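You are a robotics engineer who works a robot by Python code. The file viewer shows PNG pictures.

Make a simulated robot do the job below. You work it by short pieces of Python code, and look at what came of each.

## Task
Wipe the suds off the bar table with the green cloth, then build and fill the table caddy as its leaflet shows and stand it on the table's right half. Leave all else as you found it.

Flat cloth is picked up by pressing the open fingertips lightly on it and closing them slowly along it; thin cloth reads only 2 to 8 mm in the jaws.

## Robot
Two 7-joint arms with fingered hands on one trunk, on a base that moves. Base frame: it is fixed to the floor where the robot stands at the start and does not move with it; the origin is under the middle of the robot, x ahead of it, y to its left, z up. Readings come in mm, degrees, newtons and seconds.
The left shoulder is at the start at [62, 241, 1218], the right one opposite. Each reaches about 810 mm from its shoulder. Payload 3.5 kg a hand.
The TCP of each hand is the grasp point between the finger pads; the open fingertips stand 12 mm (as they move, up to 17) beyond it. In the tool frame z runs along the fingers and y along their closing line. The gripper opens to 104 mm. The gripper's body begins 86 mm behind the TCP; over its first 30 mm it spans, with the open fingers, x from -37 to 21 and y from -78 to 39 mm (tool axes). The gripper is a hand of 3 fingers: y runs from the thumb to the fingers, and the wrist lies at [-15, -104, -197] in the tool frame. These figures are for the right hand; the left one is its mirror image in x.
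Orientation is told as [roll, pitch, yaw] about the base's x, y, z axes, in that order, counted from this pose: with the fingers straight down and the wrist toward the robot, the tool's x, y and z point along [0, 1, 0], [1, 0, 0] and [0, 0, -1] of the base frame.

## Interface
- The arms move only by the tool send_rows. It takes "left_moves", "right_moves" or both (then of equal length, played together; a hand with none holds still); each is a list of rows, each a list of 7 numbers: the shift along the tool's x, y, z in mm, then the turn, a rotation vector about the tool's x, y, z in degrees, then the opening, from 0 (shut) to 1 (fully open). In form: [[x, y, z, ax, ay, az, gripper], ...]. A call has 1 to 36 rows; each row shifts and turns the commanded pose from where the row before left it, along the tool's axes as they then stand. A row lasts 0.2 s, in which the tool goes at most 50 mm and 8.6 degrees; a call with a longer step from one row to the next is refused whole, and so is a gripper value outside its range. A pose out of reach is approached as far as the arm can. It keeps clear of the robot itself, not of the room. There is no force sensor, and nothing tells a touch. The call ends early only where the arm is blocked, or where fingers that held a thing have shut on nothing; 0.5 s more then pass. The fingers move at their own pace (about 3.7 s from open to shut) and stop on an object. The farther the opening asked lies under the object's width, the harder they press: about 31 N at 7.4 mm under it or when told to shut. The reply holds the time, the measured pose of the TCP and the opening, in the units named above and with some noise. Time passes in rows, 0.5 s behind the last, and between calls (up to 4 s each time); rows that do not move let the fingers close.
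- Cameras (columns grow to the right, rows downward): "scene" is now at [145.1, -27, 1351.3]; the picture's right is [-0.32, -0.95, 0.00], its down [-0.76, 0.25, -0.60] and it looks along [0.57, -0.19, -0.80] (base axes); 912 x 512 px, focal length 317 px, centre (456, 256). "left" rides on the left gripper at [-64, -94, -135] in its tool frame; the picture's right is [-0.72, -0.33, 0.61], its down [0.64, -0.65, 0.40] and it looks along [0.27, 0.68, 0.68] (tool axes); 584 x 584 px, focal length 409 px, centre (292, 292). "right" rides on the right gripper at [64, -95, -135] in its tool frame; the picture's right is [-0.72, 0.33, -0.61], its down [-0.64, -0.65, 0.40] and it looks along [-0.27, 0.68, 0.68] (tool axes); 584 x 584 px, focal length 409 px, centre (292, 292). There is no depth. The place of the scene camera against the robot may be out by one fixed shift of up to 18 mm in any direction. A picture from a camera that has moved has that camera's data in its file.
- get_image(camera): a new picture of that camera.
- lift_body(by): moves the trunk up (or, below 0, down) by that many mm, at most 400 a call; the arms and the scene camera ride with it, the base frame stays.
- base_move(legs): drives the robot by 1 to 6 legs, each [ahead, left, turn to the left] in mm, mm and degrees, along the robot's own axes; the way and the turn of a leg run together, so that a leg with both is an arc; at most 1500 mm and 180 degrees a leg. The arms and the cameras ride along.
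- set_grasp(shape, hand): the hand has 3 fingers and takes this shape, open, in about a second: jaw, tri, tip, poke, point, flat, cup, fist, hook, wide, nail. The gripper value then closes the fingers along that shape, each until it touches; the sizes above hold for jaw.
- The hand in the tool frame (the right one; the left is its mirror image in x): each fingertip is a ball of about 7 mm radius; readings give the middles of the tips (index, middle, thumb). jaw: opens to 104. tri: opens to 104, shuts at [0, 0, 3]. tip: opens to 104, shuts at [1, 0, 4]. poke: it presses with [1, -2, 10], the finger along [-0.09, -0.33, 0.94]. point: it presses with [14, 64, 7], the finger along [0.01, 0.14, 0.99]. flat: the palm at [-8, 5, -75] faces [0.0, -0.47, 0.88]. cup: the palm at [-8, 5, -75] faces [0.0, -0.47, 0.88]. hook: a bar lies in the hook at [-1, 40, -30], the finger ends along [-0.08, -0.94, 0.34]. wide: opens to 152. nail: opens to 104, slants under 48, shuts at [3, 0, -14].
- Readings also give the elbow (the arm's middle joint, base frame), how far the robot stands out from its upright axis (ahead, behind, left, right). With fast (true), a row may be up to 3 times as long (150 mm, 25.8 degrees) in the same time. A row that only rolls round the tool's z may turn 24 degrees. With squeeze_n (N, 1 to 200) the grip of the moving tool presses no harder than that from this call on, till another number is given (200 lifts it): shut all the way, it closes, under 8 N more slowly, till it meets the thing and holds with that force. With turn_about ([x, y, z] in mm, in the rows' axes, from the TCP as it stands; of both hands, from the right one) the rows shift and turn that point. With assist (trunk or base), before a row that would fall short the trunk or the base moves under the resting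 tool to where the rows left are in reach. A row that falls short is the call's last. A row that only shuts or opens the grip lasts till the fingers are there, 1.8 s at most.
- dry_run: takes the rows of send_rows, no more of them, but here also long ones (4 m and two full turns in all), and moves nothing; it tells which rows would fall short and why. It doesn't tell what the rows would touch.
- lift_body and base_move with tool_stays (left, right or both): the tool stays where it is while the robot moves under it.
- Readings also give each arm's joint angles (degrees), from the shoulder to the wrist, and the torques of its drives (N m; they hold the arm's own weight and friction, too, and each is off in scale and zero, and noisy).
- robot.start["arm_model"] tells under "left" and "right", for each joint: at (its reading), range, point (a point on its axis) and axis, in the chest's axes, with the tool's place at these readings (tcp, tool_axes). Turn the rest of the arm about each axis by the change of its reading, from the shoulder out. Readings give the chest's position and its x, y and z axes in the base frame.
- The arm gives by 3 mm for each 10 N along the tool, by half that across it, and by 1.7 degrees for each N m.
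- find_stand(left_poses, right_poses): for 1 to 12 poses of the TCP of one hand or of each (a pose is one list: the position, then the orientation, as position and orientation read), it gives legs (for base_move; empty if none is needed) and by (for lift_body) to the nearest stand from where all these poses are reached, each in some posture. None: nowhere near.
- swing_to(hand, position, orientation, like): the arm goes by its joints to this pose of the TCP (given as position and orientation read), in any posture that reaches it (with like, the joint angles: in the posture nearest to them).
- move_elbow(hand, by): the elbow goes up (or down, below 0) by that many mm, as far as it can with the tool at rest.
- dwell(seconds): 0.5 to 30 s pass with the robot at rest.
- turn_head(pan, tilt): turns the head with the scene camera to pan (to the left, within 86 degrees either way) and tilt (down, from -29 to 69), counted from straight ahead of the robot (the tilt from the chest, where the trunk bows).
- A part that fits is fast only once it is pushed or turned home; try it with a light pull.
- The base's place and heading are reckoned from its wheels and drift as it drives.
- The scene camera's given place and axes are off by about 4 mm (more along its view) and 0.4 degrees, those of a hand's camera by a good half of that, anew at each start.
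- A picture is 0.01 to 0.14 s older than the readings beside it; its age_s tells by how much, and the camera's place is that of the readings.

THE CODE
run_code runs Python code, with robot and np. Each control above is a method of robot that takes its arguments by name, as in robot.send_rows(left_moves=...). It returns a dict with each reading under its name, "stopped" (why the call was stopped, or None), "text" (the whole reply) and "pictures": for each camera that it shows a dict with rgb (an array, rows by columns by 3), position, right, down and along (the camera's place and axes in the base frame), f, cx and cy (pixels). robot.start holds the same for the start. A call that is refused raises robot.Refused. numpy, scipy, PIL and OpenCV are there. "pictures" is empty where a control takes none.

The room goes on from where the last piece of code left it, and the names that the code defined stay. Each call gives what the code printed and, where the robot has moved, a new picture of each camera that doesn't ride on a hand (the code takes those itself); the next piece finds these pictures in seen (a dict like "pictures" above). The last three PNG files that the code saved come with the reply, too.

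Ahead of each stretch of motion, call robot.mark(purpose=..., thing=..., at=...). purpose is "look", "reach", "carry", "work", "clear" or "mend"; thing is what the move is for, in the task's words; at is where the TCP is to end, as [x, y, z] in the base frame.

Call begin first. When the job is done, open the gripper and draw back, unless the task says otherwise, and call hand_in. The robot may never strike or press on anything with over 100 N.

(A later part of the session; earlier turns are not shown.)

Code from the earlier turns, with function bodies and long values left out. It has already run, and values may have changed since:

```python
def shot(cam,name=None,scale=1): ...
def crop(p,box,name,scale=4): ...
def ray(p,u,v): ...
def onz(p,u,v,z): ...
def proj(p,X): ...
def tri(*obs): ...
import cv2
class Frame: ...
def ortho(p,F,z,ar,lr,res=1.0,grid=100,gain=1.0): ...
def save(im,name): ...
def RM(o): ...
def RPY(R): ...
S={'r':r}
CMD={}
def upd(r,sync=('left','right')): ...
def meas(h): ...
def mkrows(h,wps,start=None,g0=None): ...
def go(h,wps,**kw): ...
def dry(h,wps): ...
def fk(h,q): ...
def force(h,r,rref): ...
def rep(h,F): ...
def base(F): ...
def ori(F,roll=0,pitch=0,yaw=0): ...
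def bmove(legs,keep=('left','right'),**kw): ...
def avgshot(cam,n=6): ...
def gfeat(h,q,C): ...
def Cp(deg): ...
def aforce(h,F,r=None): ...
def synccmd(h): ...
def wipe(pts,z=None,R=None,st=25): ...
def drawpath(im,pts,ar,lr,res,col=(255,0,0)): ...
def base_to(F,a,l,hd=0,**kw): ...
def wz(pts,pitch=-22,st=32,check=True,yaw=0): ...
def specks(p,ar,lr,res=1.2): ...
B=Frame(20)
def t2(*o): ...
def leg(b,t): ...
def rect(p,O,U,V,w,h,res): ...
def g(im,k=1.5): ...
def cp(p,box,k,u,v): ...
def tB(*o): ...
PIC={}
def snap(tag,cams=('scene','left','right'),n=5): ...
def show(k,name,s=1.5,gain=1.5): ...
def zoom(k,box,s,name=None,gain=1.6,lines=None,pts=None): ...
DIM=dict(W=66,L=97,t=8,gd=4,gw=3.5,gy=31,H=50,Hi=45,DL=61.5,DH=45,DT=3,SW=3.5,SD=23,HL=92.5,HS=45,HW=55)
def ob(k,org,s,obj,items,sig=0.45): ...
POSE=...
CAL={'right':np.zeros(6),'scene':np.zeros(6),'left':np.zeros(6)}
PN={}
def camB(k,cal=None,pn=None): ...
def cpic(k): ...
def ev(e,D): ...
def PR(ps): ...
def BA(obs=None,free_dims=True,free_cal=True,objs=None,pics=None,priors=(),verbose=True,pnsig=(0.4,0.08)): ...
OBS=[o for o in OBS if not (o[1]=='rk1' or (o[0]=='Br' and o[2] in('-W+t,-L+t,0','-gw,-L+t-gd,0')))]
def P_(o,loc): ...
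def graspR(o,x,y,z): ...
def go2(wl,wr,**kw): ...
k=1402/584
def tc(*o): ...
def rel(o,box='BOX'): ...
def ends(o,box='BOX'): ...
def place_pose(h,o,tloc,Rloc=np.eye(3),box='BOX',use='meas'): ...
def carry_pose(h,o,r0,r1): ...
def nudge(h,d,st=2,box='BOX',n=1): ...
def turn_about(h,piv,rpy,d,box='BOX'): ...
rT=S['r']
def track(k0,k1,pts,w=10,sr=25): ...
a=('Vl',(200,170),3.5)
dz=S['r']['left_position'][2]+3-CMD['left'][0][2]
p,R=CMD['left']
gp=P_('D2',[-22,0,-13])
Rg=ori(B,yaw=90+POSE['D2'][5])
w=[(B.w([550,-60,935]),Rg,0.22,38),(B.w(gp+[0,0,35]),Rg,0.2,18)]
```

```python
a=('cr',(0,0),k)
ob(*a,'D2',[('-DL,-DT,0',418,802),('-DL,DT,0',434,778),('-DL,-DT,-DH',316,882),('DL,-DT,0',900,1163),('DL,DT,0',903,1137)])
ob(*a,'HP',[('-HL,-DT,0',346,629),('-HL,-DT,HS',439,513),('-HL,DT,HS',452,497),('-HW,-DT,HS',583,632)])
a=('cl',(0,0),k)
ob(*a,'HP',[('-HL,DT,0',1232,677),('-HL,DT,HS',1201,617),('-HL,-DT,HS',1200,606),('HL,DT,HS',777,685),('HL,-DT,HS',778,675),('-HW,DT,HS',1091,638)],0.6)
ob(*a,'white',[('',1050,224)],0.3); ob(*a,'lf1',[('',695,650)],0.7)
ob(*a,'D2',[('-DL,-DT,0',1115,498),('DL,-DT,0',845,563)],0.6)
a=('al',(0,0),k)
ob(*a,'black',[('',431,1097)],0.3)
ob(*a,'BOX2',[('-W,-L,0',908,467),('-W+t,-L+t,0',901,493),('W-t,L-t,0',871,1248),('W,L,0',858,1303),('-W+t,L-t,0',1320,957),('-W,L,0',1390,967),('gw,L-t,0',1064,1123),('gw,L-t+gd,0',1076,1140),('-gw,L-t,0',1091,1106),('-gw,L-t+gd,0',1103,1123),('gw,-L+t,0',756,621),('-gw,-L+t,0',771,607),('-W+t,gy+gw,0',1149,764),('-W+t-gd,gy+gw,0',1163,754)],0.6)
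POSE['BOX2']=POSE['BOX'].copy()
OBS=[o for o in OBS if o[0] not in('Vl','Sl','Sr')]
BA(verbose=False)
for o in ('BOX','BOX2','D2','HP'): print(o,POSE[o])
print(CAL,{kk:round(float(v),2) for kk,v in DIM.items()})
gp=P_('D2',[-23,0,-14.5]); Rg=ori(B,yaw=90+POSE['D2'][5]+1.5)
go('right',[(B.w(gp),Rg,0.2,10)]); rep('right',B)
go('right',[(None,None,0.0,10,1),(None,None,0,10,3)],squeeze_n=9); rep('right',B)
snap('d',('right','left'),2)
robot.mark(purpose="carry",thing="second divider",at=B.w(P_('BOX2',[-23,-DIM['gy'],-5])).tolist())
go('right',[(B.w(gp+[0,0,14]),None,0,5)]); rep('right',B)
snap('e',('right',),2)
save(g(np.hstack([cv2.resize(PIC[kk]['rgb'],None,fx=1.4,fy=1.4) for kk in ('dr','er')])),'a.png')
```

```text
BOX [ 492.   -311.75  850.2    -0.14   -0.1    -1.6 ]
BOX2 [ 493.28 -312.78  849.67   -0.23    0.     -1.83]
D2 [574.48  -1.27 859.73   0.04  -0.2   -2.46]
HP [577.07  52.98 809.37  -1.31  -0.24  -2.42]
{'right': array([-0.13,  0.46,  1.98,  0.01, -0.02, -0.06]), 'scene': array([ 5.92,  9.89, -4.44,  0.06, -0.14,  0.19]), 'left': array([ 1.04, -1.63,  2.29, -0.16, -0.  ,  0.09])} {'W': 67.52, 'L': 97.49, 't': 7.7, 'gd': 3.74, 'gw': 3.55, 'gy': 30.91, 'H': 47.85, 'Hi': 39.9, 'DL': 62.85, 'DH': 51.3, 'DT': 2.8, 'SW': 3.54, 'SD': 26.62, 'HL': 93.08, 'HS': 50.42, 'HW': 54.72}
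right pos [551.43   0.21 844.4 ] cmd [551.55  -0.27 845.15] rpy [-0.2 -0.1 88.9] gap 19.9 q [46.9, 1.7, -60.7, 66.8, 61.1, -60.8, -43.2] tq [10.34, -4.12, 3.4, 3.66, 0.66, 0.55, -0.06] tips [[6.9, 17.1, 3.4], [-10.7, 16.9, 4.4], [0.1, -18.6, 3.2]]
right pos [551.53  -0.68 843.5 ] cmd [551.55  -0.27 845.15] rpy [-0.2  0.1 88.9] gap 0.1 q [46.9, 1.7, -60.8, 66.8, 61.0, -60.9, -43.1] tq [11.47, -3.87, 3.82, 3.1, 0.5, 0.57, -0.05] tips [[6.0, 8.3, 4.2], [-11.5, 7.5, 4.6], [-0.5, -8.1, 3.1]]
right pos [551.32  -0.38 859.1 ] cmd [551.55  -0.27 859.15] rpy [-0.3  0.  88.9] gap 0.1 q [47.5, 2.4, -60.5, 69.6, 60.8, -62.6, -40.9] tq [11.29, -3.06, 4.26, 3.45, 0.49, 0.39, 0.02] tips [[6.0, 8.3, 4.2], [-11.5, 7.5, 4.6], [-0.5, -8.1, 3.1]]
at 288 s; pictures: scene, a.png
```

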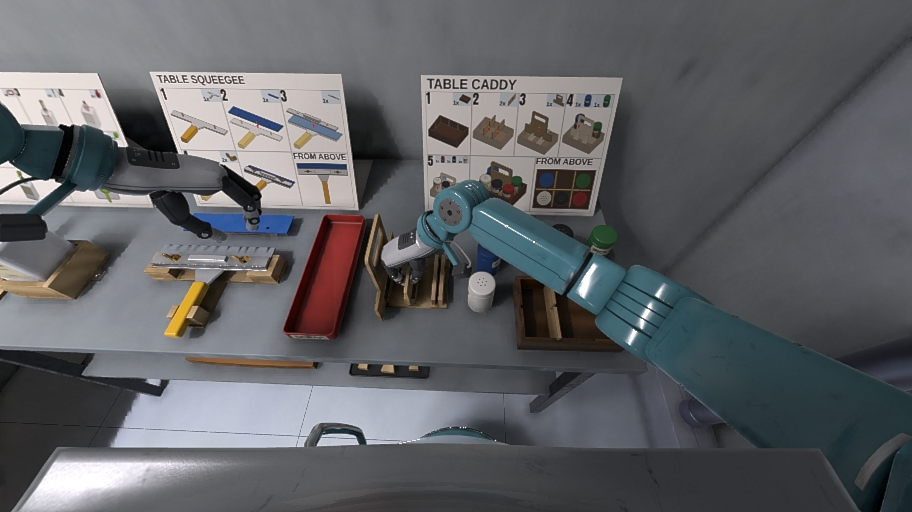

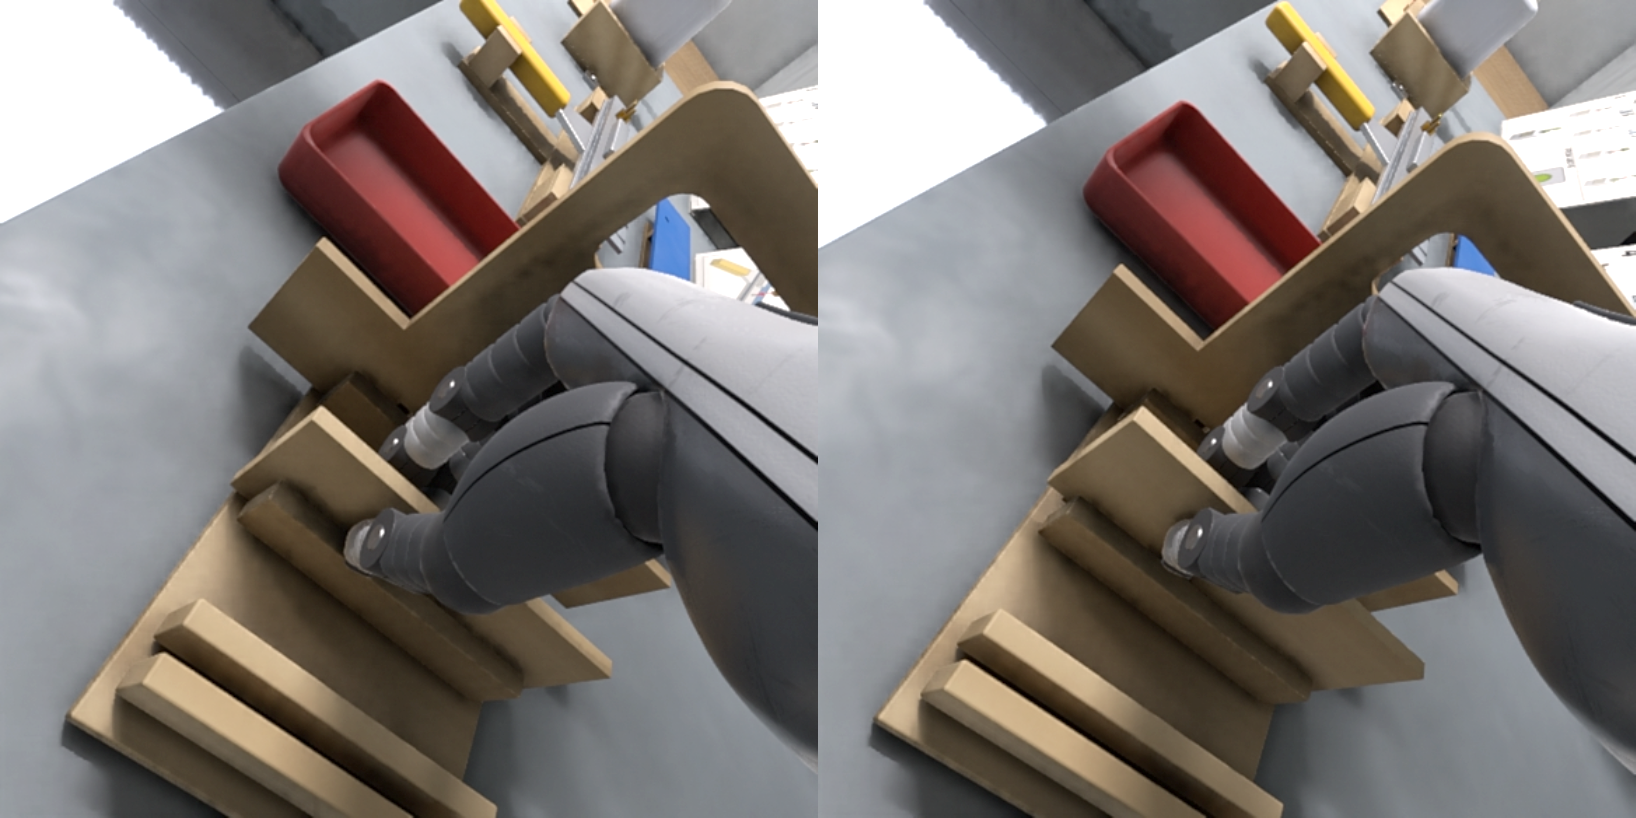

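```python
tp=P_('BOX2',[-23,-DIM['gy'],35+14]); Rb=ori(B,yaw=90+POSE['BOX2'][5]+3)
go('right',[(B.w(gp+[0,0,32]),None,0,7),(B.w([545,-15,935]),None,0,16),(B.w([535,-45,942]),None,0,16),(B.w([495,-230,942]),Rb,0,21),(B.w([488,-262,940]),Rb,0,16)]); rep('right',B)
snap('f',('right',),2); print(track('er','fr',[(230,297),(168,346),(430,480)]))
hp=P_('HP',[0,0,200])
go2([(B.w(hp),ori(B,yaw=-92.4),0.25,28)],[(B.w(tp+[0,0,14]),None,0,16),(B.w(tp),None,0,7)]); rep('right',B); rep('left',B)
snap('g')
zoom('gr',(40,200,470,584),3.4,'a.png',1.8); show('gl','b.png',2.4,1.8)
```

```text
right pos [ 488.25 -259.33  939.8 ] cmd [ 488. -262.  940.] rpy [-0.1  0.1 90.9] gap 0.1 q [36.3, 49.7, -44.3, 112.9, 83.6, -72.2, -46.9] tq [8.95, 4.09, 5.55, 1.8, 0.59, 0.35, -0.09] tips [[4.7, 6.8, 4.3], [-11.5, 7.5, 4.6], [-0.1, -8.0, 4.3]]
[[-17.43 -21.07   0.67]
 [-17.88   4.14   0.58]
 [ 12.38 -14.98   0.77]]
right pos [ 467.81 -341.81  897.1 ] cmd [ 469.31 -342.74  898.8 ] rpy [-0.1  0.2 90.9] gap 0.1 q [25.3, 60.8, -39.8, 108.5, 92.0, -65.8, -64.3] tq [7.33, 5.68, 5.1, 1.93, 0.52, 0.32, 0.02] tips [[4.7, 6.8, 4.3], [-11.5, 7.5, 4.6], [-0.1, -8.0, 4.3]]
left pos [ 574.28   58.62 1011.2 ] cmd [ 576.42   57.58 1009.32] rpy [  0.4   0.4 -92.3] gap 25.2 q [75.8, 45.8, -77.0, 95.3, 104.4, -65.1, -50.6] tq [11.69, 1.64, 8.41, 1.34, 0.34, 0.25, 0.01] tips [[-5.6, 20.3, 3.9], [11.5, 20.1, 4.2], [-0.4, -21.4, 3.2]]
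at 296 s; pictures: scene, a.png, b.png
```

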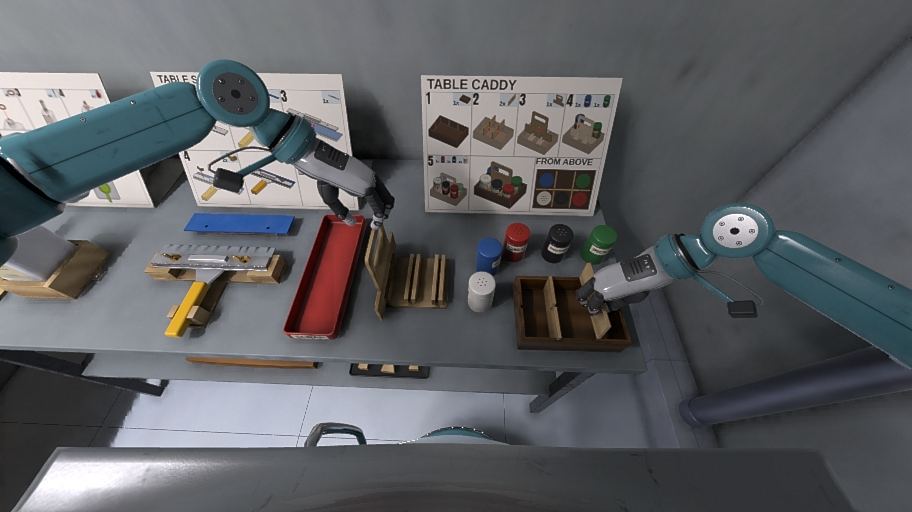

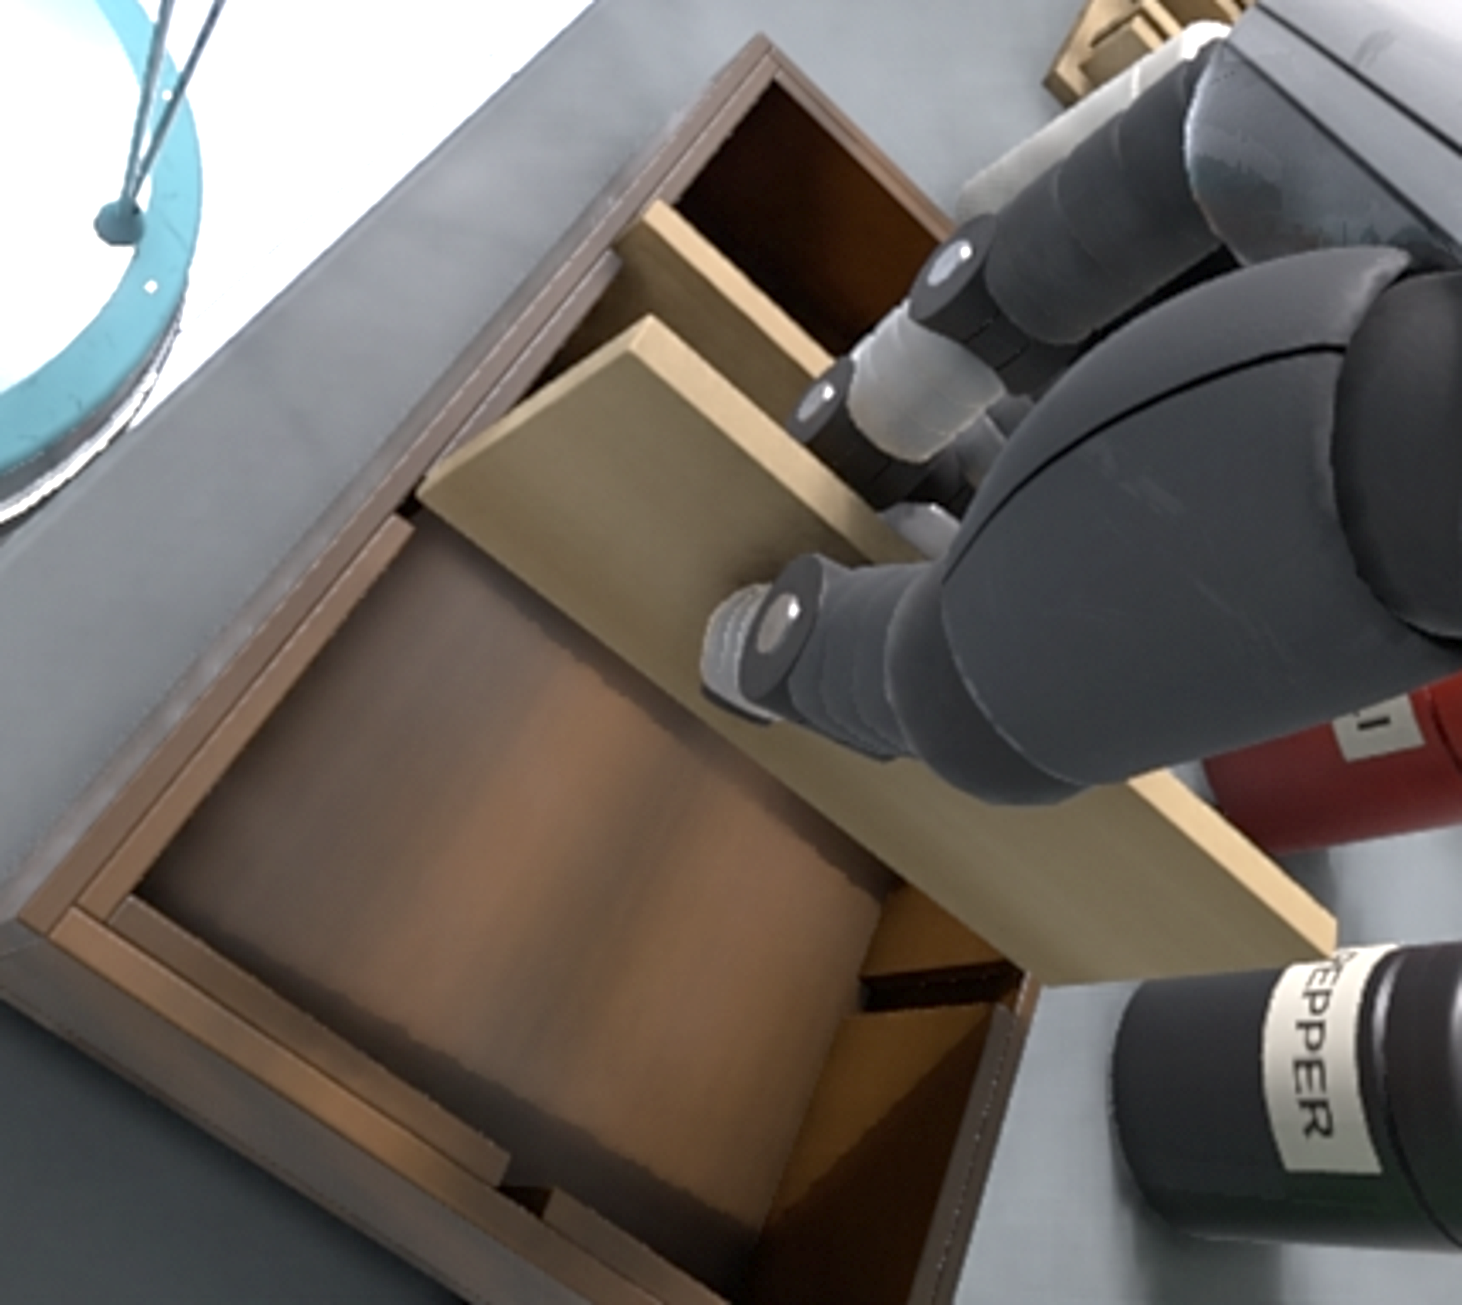

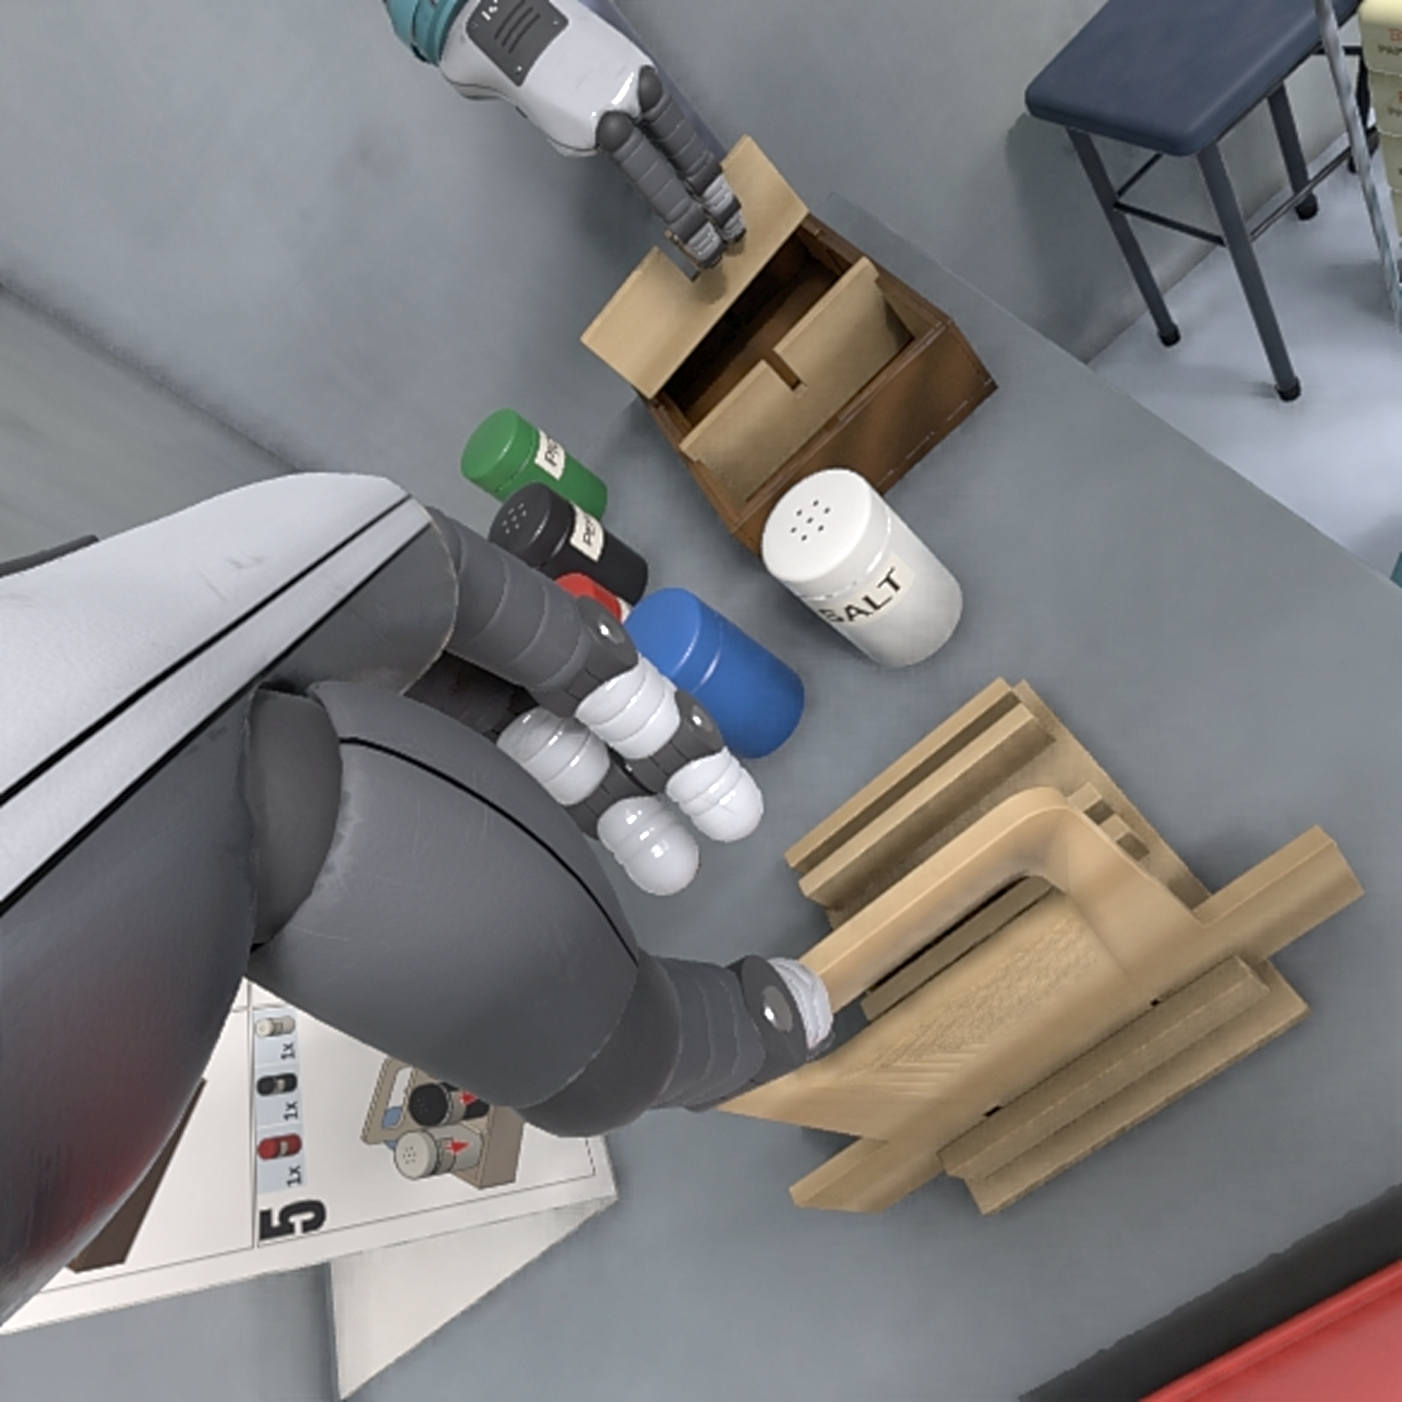

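```python
a=('gr',(40,200),3.4)
D2PTS=[('-DL,-DT,0',627,347),('-DL,DT,0',649,313),('-DL,-DT,-DH',416,497),('DL,-DT,0',1335,957),('DL,DT,0',1338,919),('DL,-DT,-DH',1043,986)]
ob(*a,'D2g',D2PTS)
ob(*a,'BOX2',[('-W,L,0',761,30),('-W+t,L-t,0',774,79),('-W,-L,0',19,918),('-W+t,-L+t,0',131,893),('-W+t,-gy-gw,0',416,526),('-W+t-gd,-gy-gw,0',396,511),('-gw,-L+t,0',515,1156),('-gw,-L+t-gd,0',495,1188),('gw,-L+t,0',556,1186),('gw,-L+t-gd,0',539,1218),('W-t,-gy-gw,0',997,1005),('W-t+gd,-gy-gw,0',1016,1017),('W-t,-gy+gw,-Hi',860,978),('W-t,-gy-gw,-Hi',847,1015)])
a=('gl',(0,0),k)
ob(*a,'D2g',[('-DL,DT,0',750,137),('-DL,DT,-DH',809,211),('DL,DT,-DH',649,399),('DL,DT,0',583,342)])
ob(*a,'BOX2',[('-W,L,0',951,319),('-W,L,-H',999,386),('W,L,0',729,532)])
ob(*a,'white',[('',811,520)],0.3); ob(*a,'black',[('',515,519)],0.4); ob(*a,'lf1',[('',619,1198)],0.7)
ob(*a,'HP',[('-HL,DT,0',1365,890),('-HL,DT,HS',1333,841),('-HL,-DT,HS',1317,824),('HL,DT,HS',797,1206),('HL,-DT,HS',788,1190),('-HW,DT,HS',1206,927),('-HW,-DT,HS',1193,909),('HL,DT,0',884,1214)],0.5)
POSE['D2g']=[492,-343,912,0,0,-2]
BA(verbose=True); ends('D2g','BOX2')
```

```text
rms px 0.4714986352390526
P BOX [ 491.89 -311.85  850.     -0.18   -0.11   -1.65] +- [0.34 0.31 0.57 0.07 0.07 0.05]
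P BOX2 [ 492.69 -312.16  850.12   -0.11    0.03   -1.74] +- [0.42 0.43 0.64 0.09 0.08 0.08]
P D1 [572.65 -56.65 859.78   0.56  -0.23  -2.23] +- [0.42 0.44 0.62 0.26 0.16 0.15]
P D1G [571.22 -63.87 953.53  -2.33   1.63  -5.03] +- [0.45 0.48 0.74 0.27 0.22 0.19]
P D1H [ 477.79 -240.88  844.56  -75.53  -19.31   50.8 ] +- [0.36 0.39 0.66 0.55 0.28 0.17]
P D1M [ 488.88 -275.02  965.13  -45.66   -0.42    1.3 ] +- [0.4  0.47 0.56 0.26 0.12 0.19]
P D1Q [ 492.25 -284.94  912.74   -1.76   -2.34    5.97] +- [0.36 0.36 0.58 0.26 0.16 0.14]
P D1R [ 493.   -281.57  904.33   -0.38   -0.37   -1.54] +- [0.35 0.34 0.58 0.24 0.15 0.14]
P D2 [574.57  -1.82 859.82   0.14  -0.15  -2.43] +- [0.44 0.47 0.64 0.27 0.16 0.15]
P D2g [ 491.82 -342.83  912.83   -1.37    1.99    1.06] +- [0.43 0.47 0.65 0.25 0.15 0.14]
P HP [576.98  52.88 809.1   -0.25  -0.07  -2.18] +- [0.49 0.5  0.73 0.27 0.11 0.09]
P black [ 647.19 -315.3   885.33] +- [0.53 0.41 0.66]
P lf1 [777.27 -14.62 804.48] +- [0.87 0.61 0.89]
P lf2 [ 757.85 -433.91  811.23] +- [3.26 1.5  4.21]
P red [ 651.16 -225.12  884.88] +- [0.66 0.59 0.78]
P rk2 [631.2  -78.8  808.49] +- [1.33 1.01 1.96]
P white [ 528.87 -143.46  884.45] +- [0.38 0.35 0.59]
N Ar [-0.12  0.22 -0.1  -0.07 -0.05 -0.02] +- [0.38 0.39 0.39 0.07 0.07 0.08]
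N As [-0.07  0.04 -0.02 -0.   -0.03 -0.  ] +- [0.39 0.39 0.4  0.06 0.07 0.08]
N Br [ 0.57 -0.16  0.22  0.15  0.03 -0.14] +- [0.33 0.31 0.27 0.05 0.06 0.05]
N Cr [-0.46 -0.19 -0.41  0.03  0.05  0.05] +- [0.3  0.26 0.23 0.05 0.06 0.05]
N Dl [-0.04 -0.06 -0.    0.02 -0.01 -0.01] +- [0.39 0.39 0.4  0.07 0.07 0.08]
N Dr [-0.18 -0.12  0.19 -0.01 -0.05  0.02] +- [0.28 0.29 0.27 0.06 0.06 0.06]
N Er [ 0.2   0.24 -0.1   0.03 -0.    0.04] +- [0.27 0.28 0.29 0.06 0.06 0.06]
N Gr [ 0.33 -0.19 -0.55  0.05  0.02  0.02] +- [0.31 0.32 0.33 0.06 0.06 0.07]
N Hr [ 0.37 -0.03 -0.41  0.1   0.03 -0.07] +- [0.3  0.28 0.29 0.07 0.07 0.06]
N Hs [ 0.08 -0.03  0.02  0.01  0.03  0.01] +- [0.39 0.39 0.4  0.06 0.07 0.08]
N Ir [ 0.04  0.04  0.15 -0.02 -0.01  0.01] +- [0.32 0.32 0.33 0.07 0.07 0.06]
N Ml [-0.49  0.24 -0.06 -0.03 -0.13 -0.05] +- [0.4  0.36 0.36 0.07 0.08 0.07]
N Mr [ 0.1  -0.47 -0.02 -0.01  0.04  0.03] +- [0.29 0.36 0.35 0.06 0.06 0.07]
N Ql [ 0.37  0.44  0.3  -0.09  0.1   0.02] +- [0.33 0.34 0.31 0.07 0.08 0.06]
N Qr [-0.11 -0.03  0.25 -0.04  0.01  0.01] +- [0.31 0.31 0.31 0.06 0.06 0.06]
N Rl [ 0.15  0.41  0.81 -0.14  0.04  0.  ] +- [0.3  0.35 0.34 0.08 0.07 0.06]
N Rr [-0.16  0.1   0.01 -0.03 -0.03  0.01] +- [0.33 0.32 0.36 0.06 0.06 0.07]
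N al [-0.3  -0.38 -0.23 -0.04  0.01  0.03] +- [0.35 0.37 0.35 0.07 0.06 0.07]
N cl [-0.28 -0.43  0.1   0.1  -0.06 -0.  ] +- [0.39 0.43 0.38 0.07 0.06 0.07]
N cr [-0.36  0.93  0.6  -0.12 -0.04 -0.  ] +- [0.31 0.41 0.39 0.09 0.07 0.07]
N gl [ 0.84 -0.26 -1.07  0.28  0.04  0.02] +- [0.47 0.38 0.49 0.08 0.06 0.06]
N gr [-0.15 -0.06  0.17 -0.05 -0.    0.01] +- [0.32 0.34 0.32 0.07 0.07 0.07]
C right [-0.35  0.38  1.87 -0.05 -0.   -0.04] +- [0.53 0.36 0.47 0.06 0.07 0.06]
C scene [ 6.31 10.14 -4.19  0.08 -0.16  0.23] +- [2.32 2.5  1.32 0.22 0.21 0.12]
C left [ 1.66 -1.6   1.78 -0.08 -0.07  0.09] +- [0.62 0.53 0.5  0.08 0.08 0.06]
{'W': 67.55, 'L': 97.57, 't': 7.7, 'gd': 3.75, 'gw': 3.54, 'gy': 30.93, 'H': 48.76, 'Hi': 39.89, 'DL': 62.92, 'DH': 51.47, 'DT': 2.79, 'SW': 3.54, 'SD': 26.7, 'HL': 92.94, 'HS': 51.12, 'HW': 54.76}
  out ('Hr', 'BOX', '-W+t,L-t,0') [-0.58 -1.25]
  out ('Hs', 'D1H', 'DL,-DT,0') [ 1.74 -0.34]
  out ('Ml', 'black', '') [0.2  2.36]
  out ('Mr', 'D1M', '-DL,-DT,0') [-0.66 -1.89]
  out ('Ql', 'BOX', 'gw,-L+t,0') [1.39 0.21]
  out ('Ql', 'BOX', 'W-t,L-t,0') [-0.65  1.21]
  out ('Rl', 'BOX', 'gw,-L+t,0') [1.62 0.99]
  out ('cr', 'HP', '-HW,-DT,HS') [-0.63  1.58]
  out ('cl', 'HP', '-HW,DT,HS') [-0.31 -1.31]
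  out ('al', 'BOX2', 'W-t,L-t,0') [-1.55  1.27]
  out ('al', 'BOX2', '-W+t,L-t,0') [ 1.92 -0.45]
  out ('al', 'BOX2', 'gw,-L+t,0') [0.96 1.46]
  out ('al', 'BOX2', '-gw,-L+t,0') [1.06 1.5 ]
  out ('al', 'BOX2', '-W+t-gd,gy+gw,0') [-1.19 -0.85]
  out ('gr', 'D2g', 'DL,-DT,-DH') [1.78 0.27]
  out ('gl', 'HP', 'HL,DT,0') [-2.05 -0.24]
D2g rpy [-1.26  1.95  2.8 ] near [-64.48 -35.09  13.37] far [ 61.14 -28.95   9.08]
at 296 s; pictures: none, as the robot has not moved
```

```python
p,R=place_pose('right','D2g',[0,-DIM['gy'],DIM['DH']+3],box='BOX2')
go('right',[(p+[0,0,1.5],R,0,3,3),(p,R,0,1.5)]); rep('right',B)
snap('h',('left','right')); POSE['D2h']=carry_pose('right','D2g',PIC['gr']['r'],S['r']); ends('D2h','BOX2')
zoom('hr',(40,200,470,584),3.4,'a.png',1.8); zoom('hl',(230,40,430,240),7,'b.png',1.9);
```

```text
right pos [ 468.32 -339.23  889.3 ] cmd [ 468.41 -340.44  888.14] rpy [-2.1 -1.1 88.1] gap 0.1 q [21.7, 61.9, -39.1, 109.7, 90.9, -60.2, -64.0] tq [6.61, 6.02, 5.17, 1.67, 0.56, 0.26, -0.11] tips [[4.7, 6.8, 4.3], [-11.5, 7.5, 4.6], [-0.1, -8.0, 4.3]]
D2h rpy [ 0.04 -0.05 -0.  ] near [-63.02 -29.7    4.13] far [ 62.82 -29.71   4.23]
at 297 s; pictures: scene, a.png, b.png
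```

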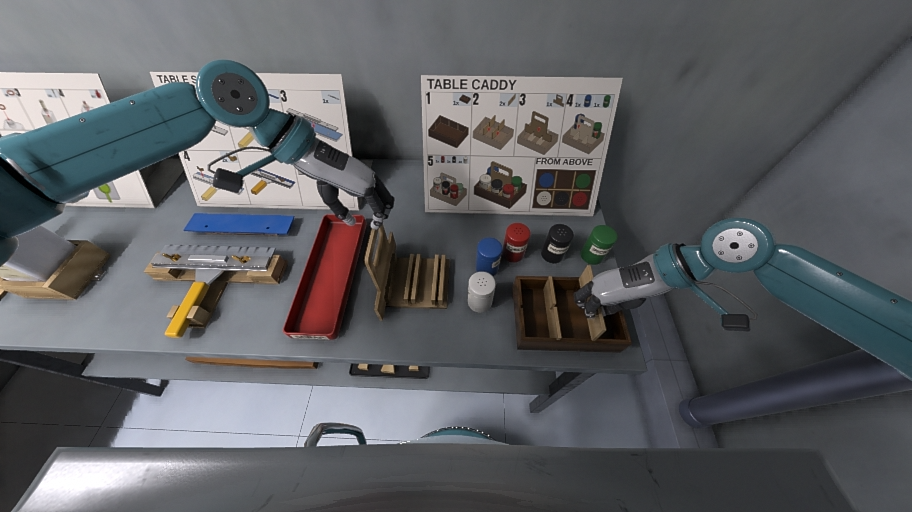

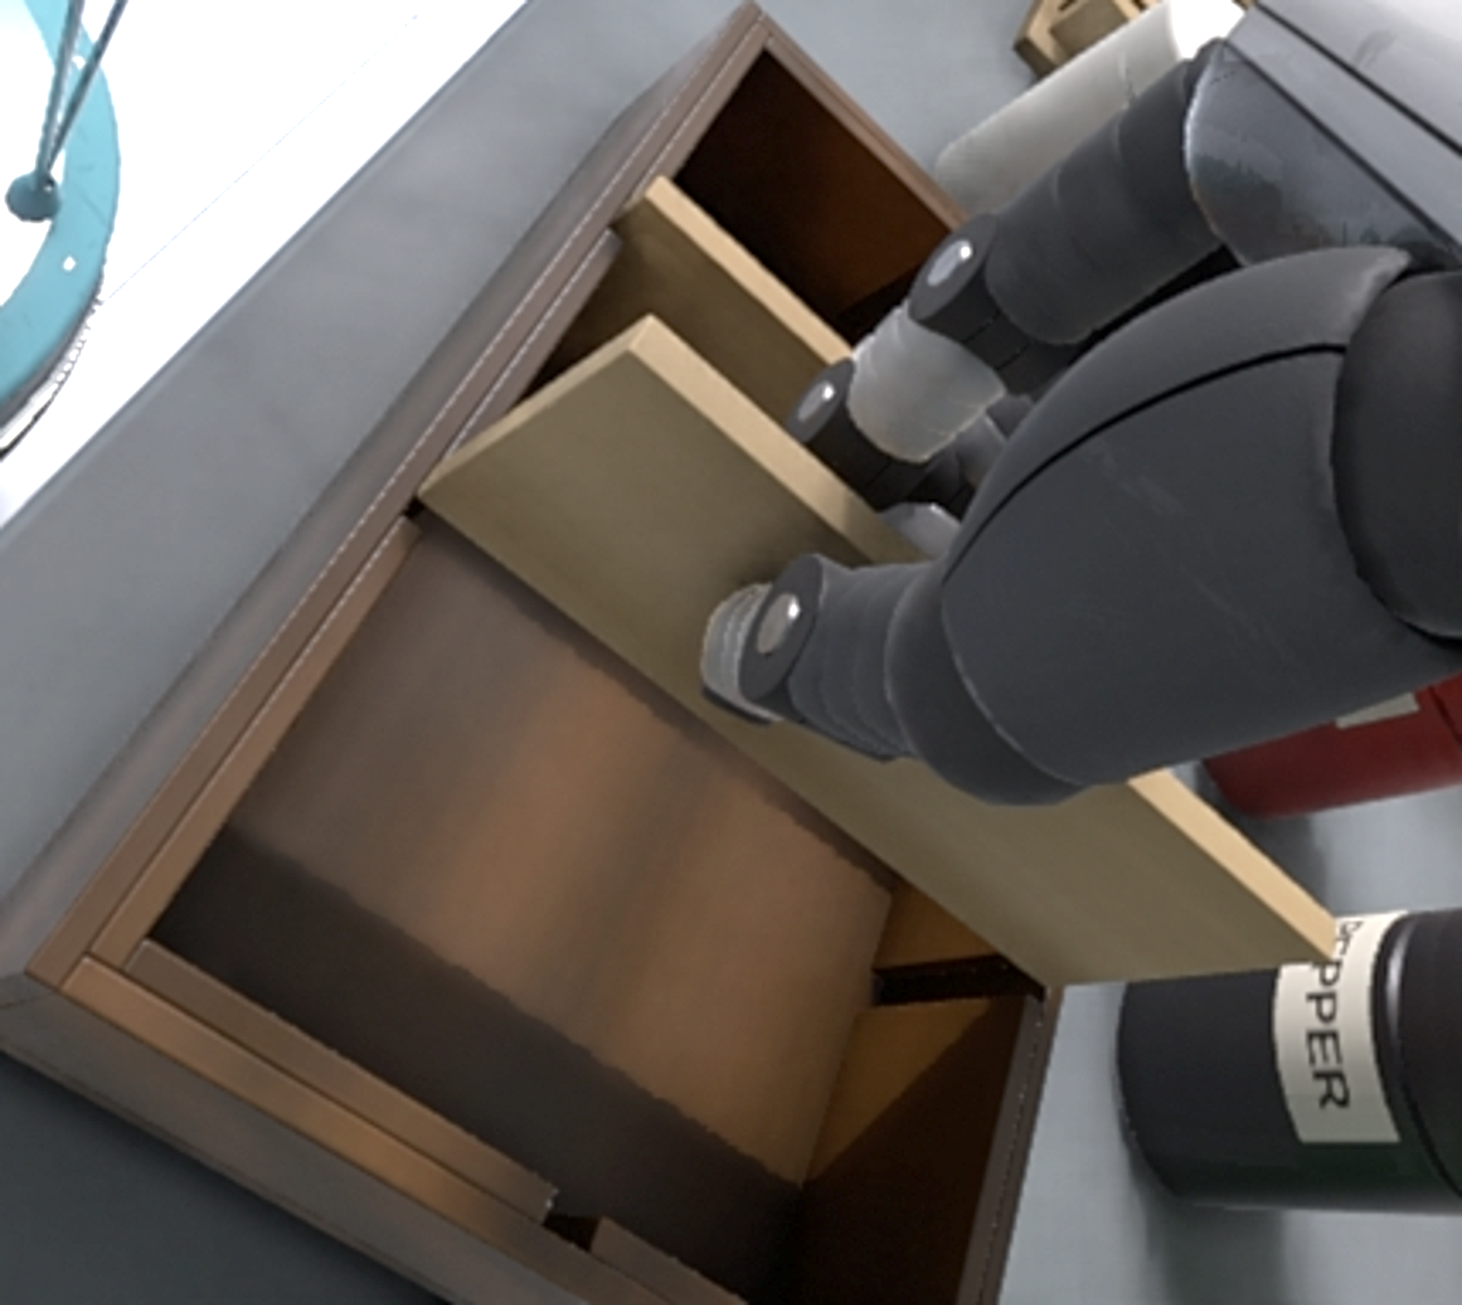

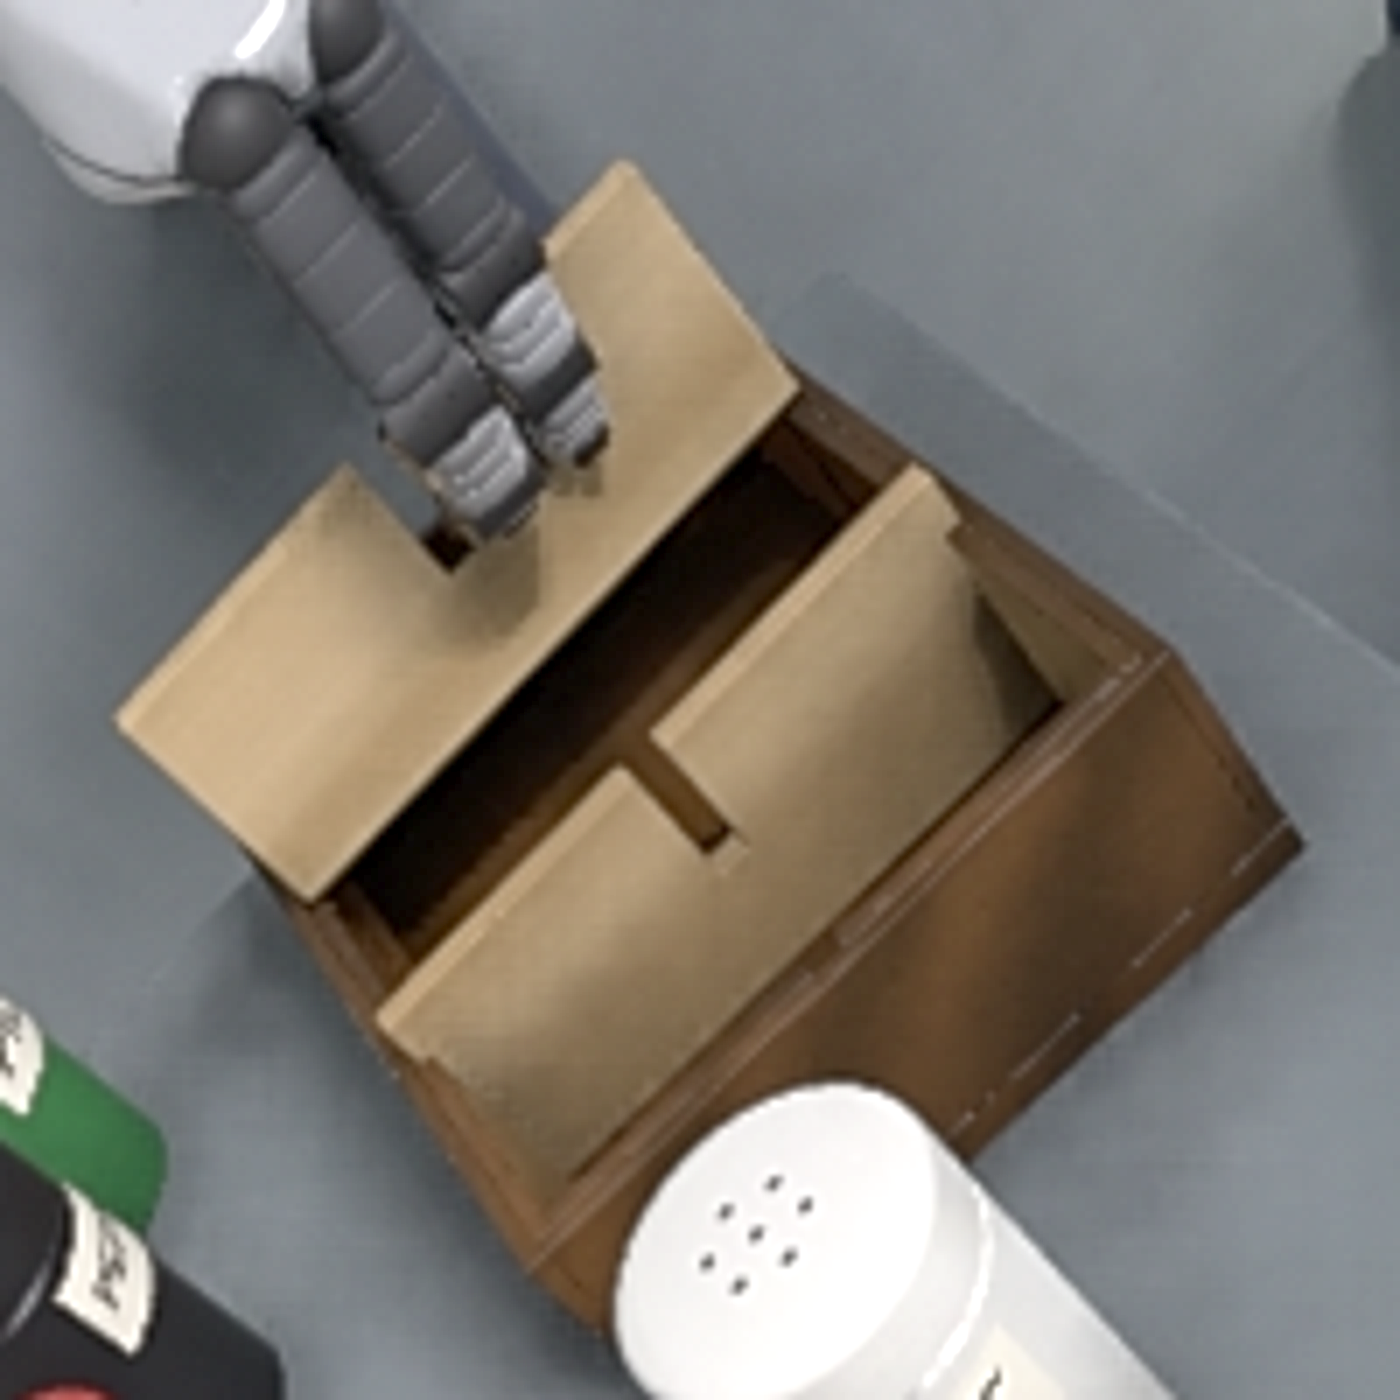

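```python
D2PTS[-1]=('DL,-DT,-DH',1049,987)
OBS=[o for o in OBS if not(o[0]=='gr' and o[1]=='D2g')]; ob('gr',(40,200),3.4,'D2g',D2PTS)
a=('hr',(40,200),3.4)
ob(*a,'D2h',D2PTS)
ob(*a,'BOX2',[('-W+t,L-t,0',766,48),('-W,-L,0',22,970),('-W+t,-L+t,0',147,938),('-W+t,-gy-gw,0',425,531),('-W+t-gd,-gy-gw,0',403,514),('-gw,-L+t,0',560,1191),('-gw,-L+t-gd,0',541,1225),('gw,-L+t,0',604,1217),('gw,-L+t-gd,0',587,1254),('W-t,-gy-gw,0',1025,990),('W-t+gd,-gy-gw,0',1044,1002),('W-t,-gy+gw,-Hi',872,971),('W-t,-gy-gw,-Hi',860,1009)])
a=('hl',(230,40),7)
ob(*a,'D2h',[('-DL,DT,0',634,166),('-DL,DT,-DH',802,385),('DL,DT,-DH',309,905),('DL,DT,0',116,726)],0.3)
ob(*a,'BOX2',[('-W,L,0',1171,648),('-W,L,-H',1309,846),('W,L,0',521,1276)],0.3)
ob(*a,'white',[('',756,1233)],0.2)
ob(*a,'D1in',[('-DL,DT,0',928,474),('DL,DT,0',381,1029),('-SW,DT,0',657,744),('SW,DT,0',629,775)])
POSE['D1in']=[492,-281,860,0,0,-2]
PN['hl']=PN['gl'].copy()
BA(verbose=False); ends('D2h','BOX2'); ends('D1in','BOX2'); POSE['tmp']=carry_pose('right','D2g',PIC['gr']['r'],S['r']); ends('tmp','BOX2')
```

```text
D2h rpy [ 0.07 -0.15  0.06] near [-64.18 -29.81   2.18] far [ 61.91 -29.69   2.51]
D1in rpy [-2.46  0.03 -0.23] near [-63.78  31.13 -39.68] far [ 62.31  30.63 -39.74]
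tmp rpy [-0.02 -0.14 -0.04] near [-63.05 -29.69   4.05] far [ 63.04 -29.79   4.35]
at 297 s; pictures: none, as the robot has not moved
```

```python
robot.mark(purpose="work",thing="slide second divider into its grooves",at=B.w(P_('BOX2',[-23,-DIM['gy'],-5])).tolist())
p,_=CMD['right']; Rw=B.R@PR(POSE['BOX2'])
go('right',[(p+Rw@[1.0,-1.1,-0.3],None,0,1,2),(p+Rw@[1.0,-1.1,-7],None,0,1.4)]); rep('right',B)
snap('i',('left','right'),3)
zoom('ir',(40,200,470,584),3.4,'a.png',1.8); zoom('il',(230,40,430,240),5,'b.png',1.9);
```

```text
right pos [ 469.17 -341.57  881.8 ] cmd [ 469.37 -341.58  881.14] rpy [-2.1 -1.1 88.1] gap 0.1 q [21.6, 61.1, -39.4, 108.3, 90.7, -60.1, -65.1] tq [6.29, 6.67, 5.38, 2.26, 0.65, 0.33, -0.09] tips [[4.7, 6.8, 4.3], [-11.5, 7.5, 4.6], [-0.1, -8.0, 4.3]]
at 299 s; pictures: scene, a.png, b.png
```

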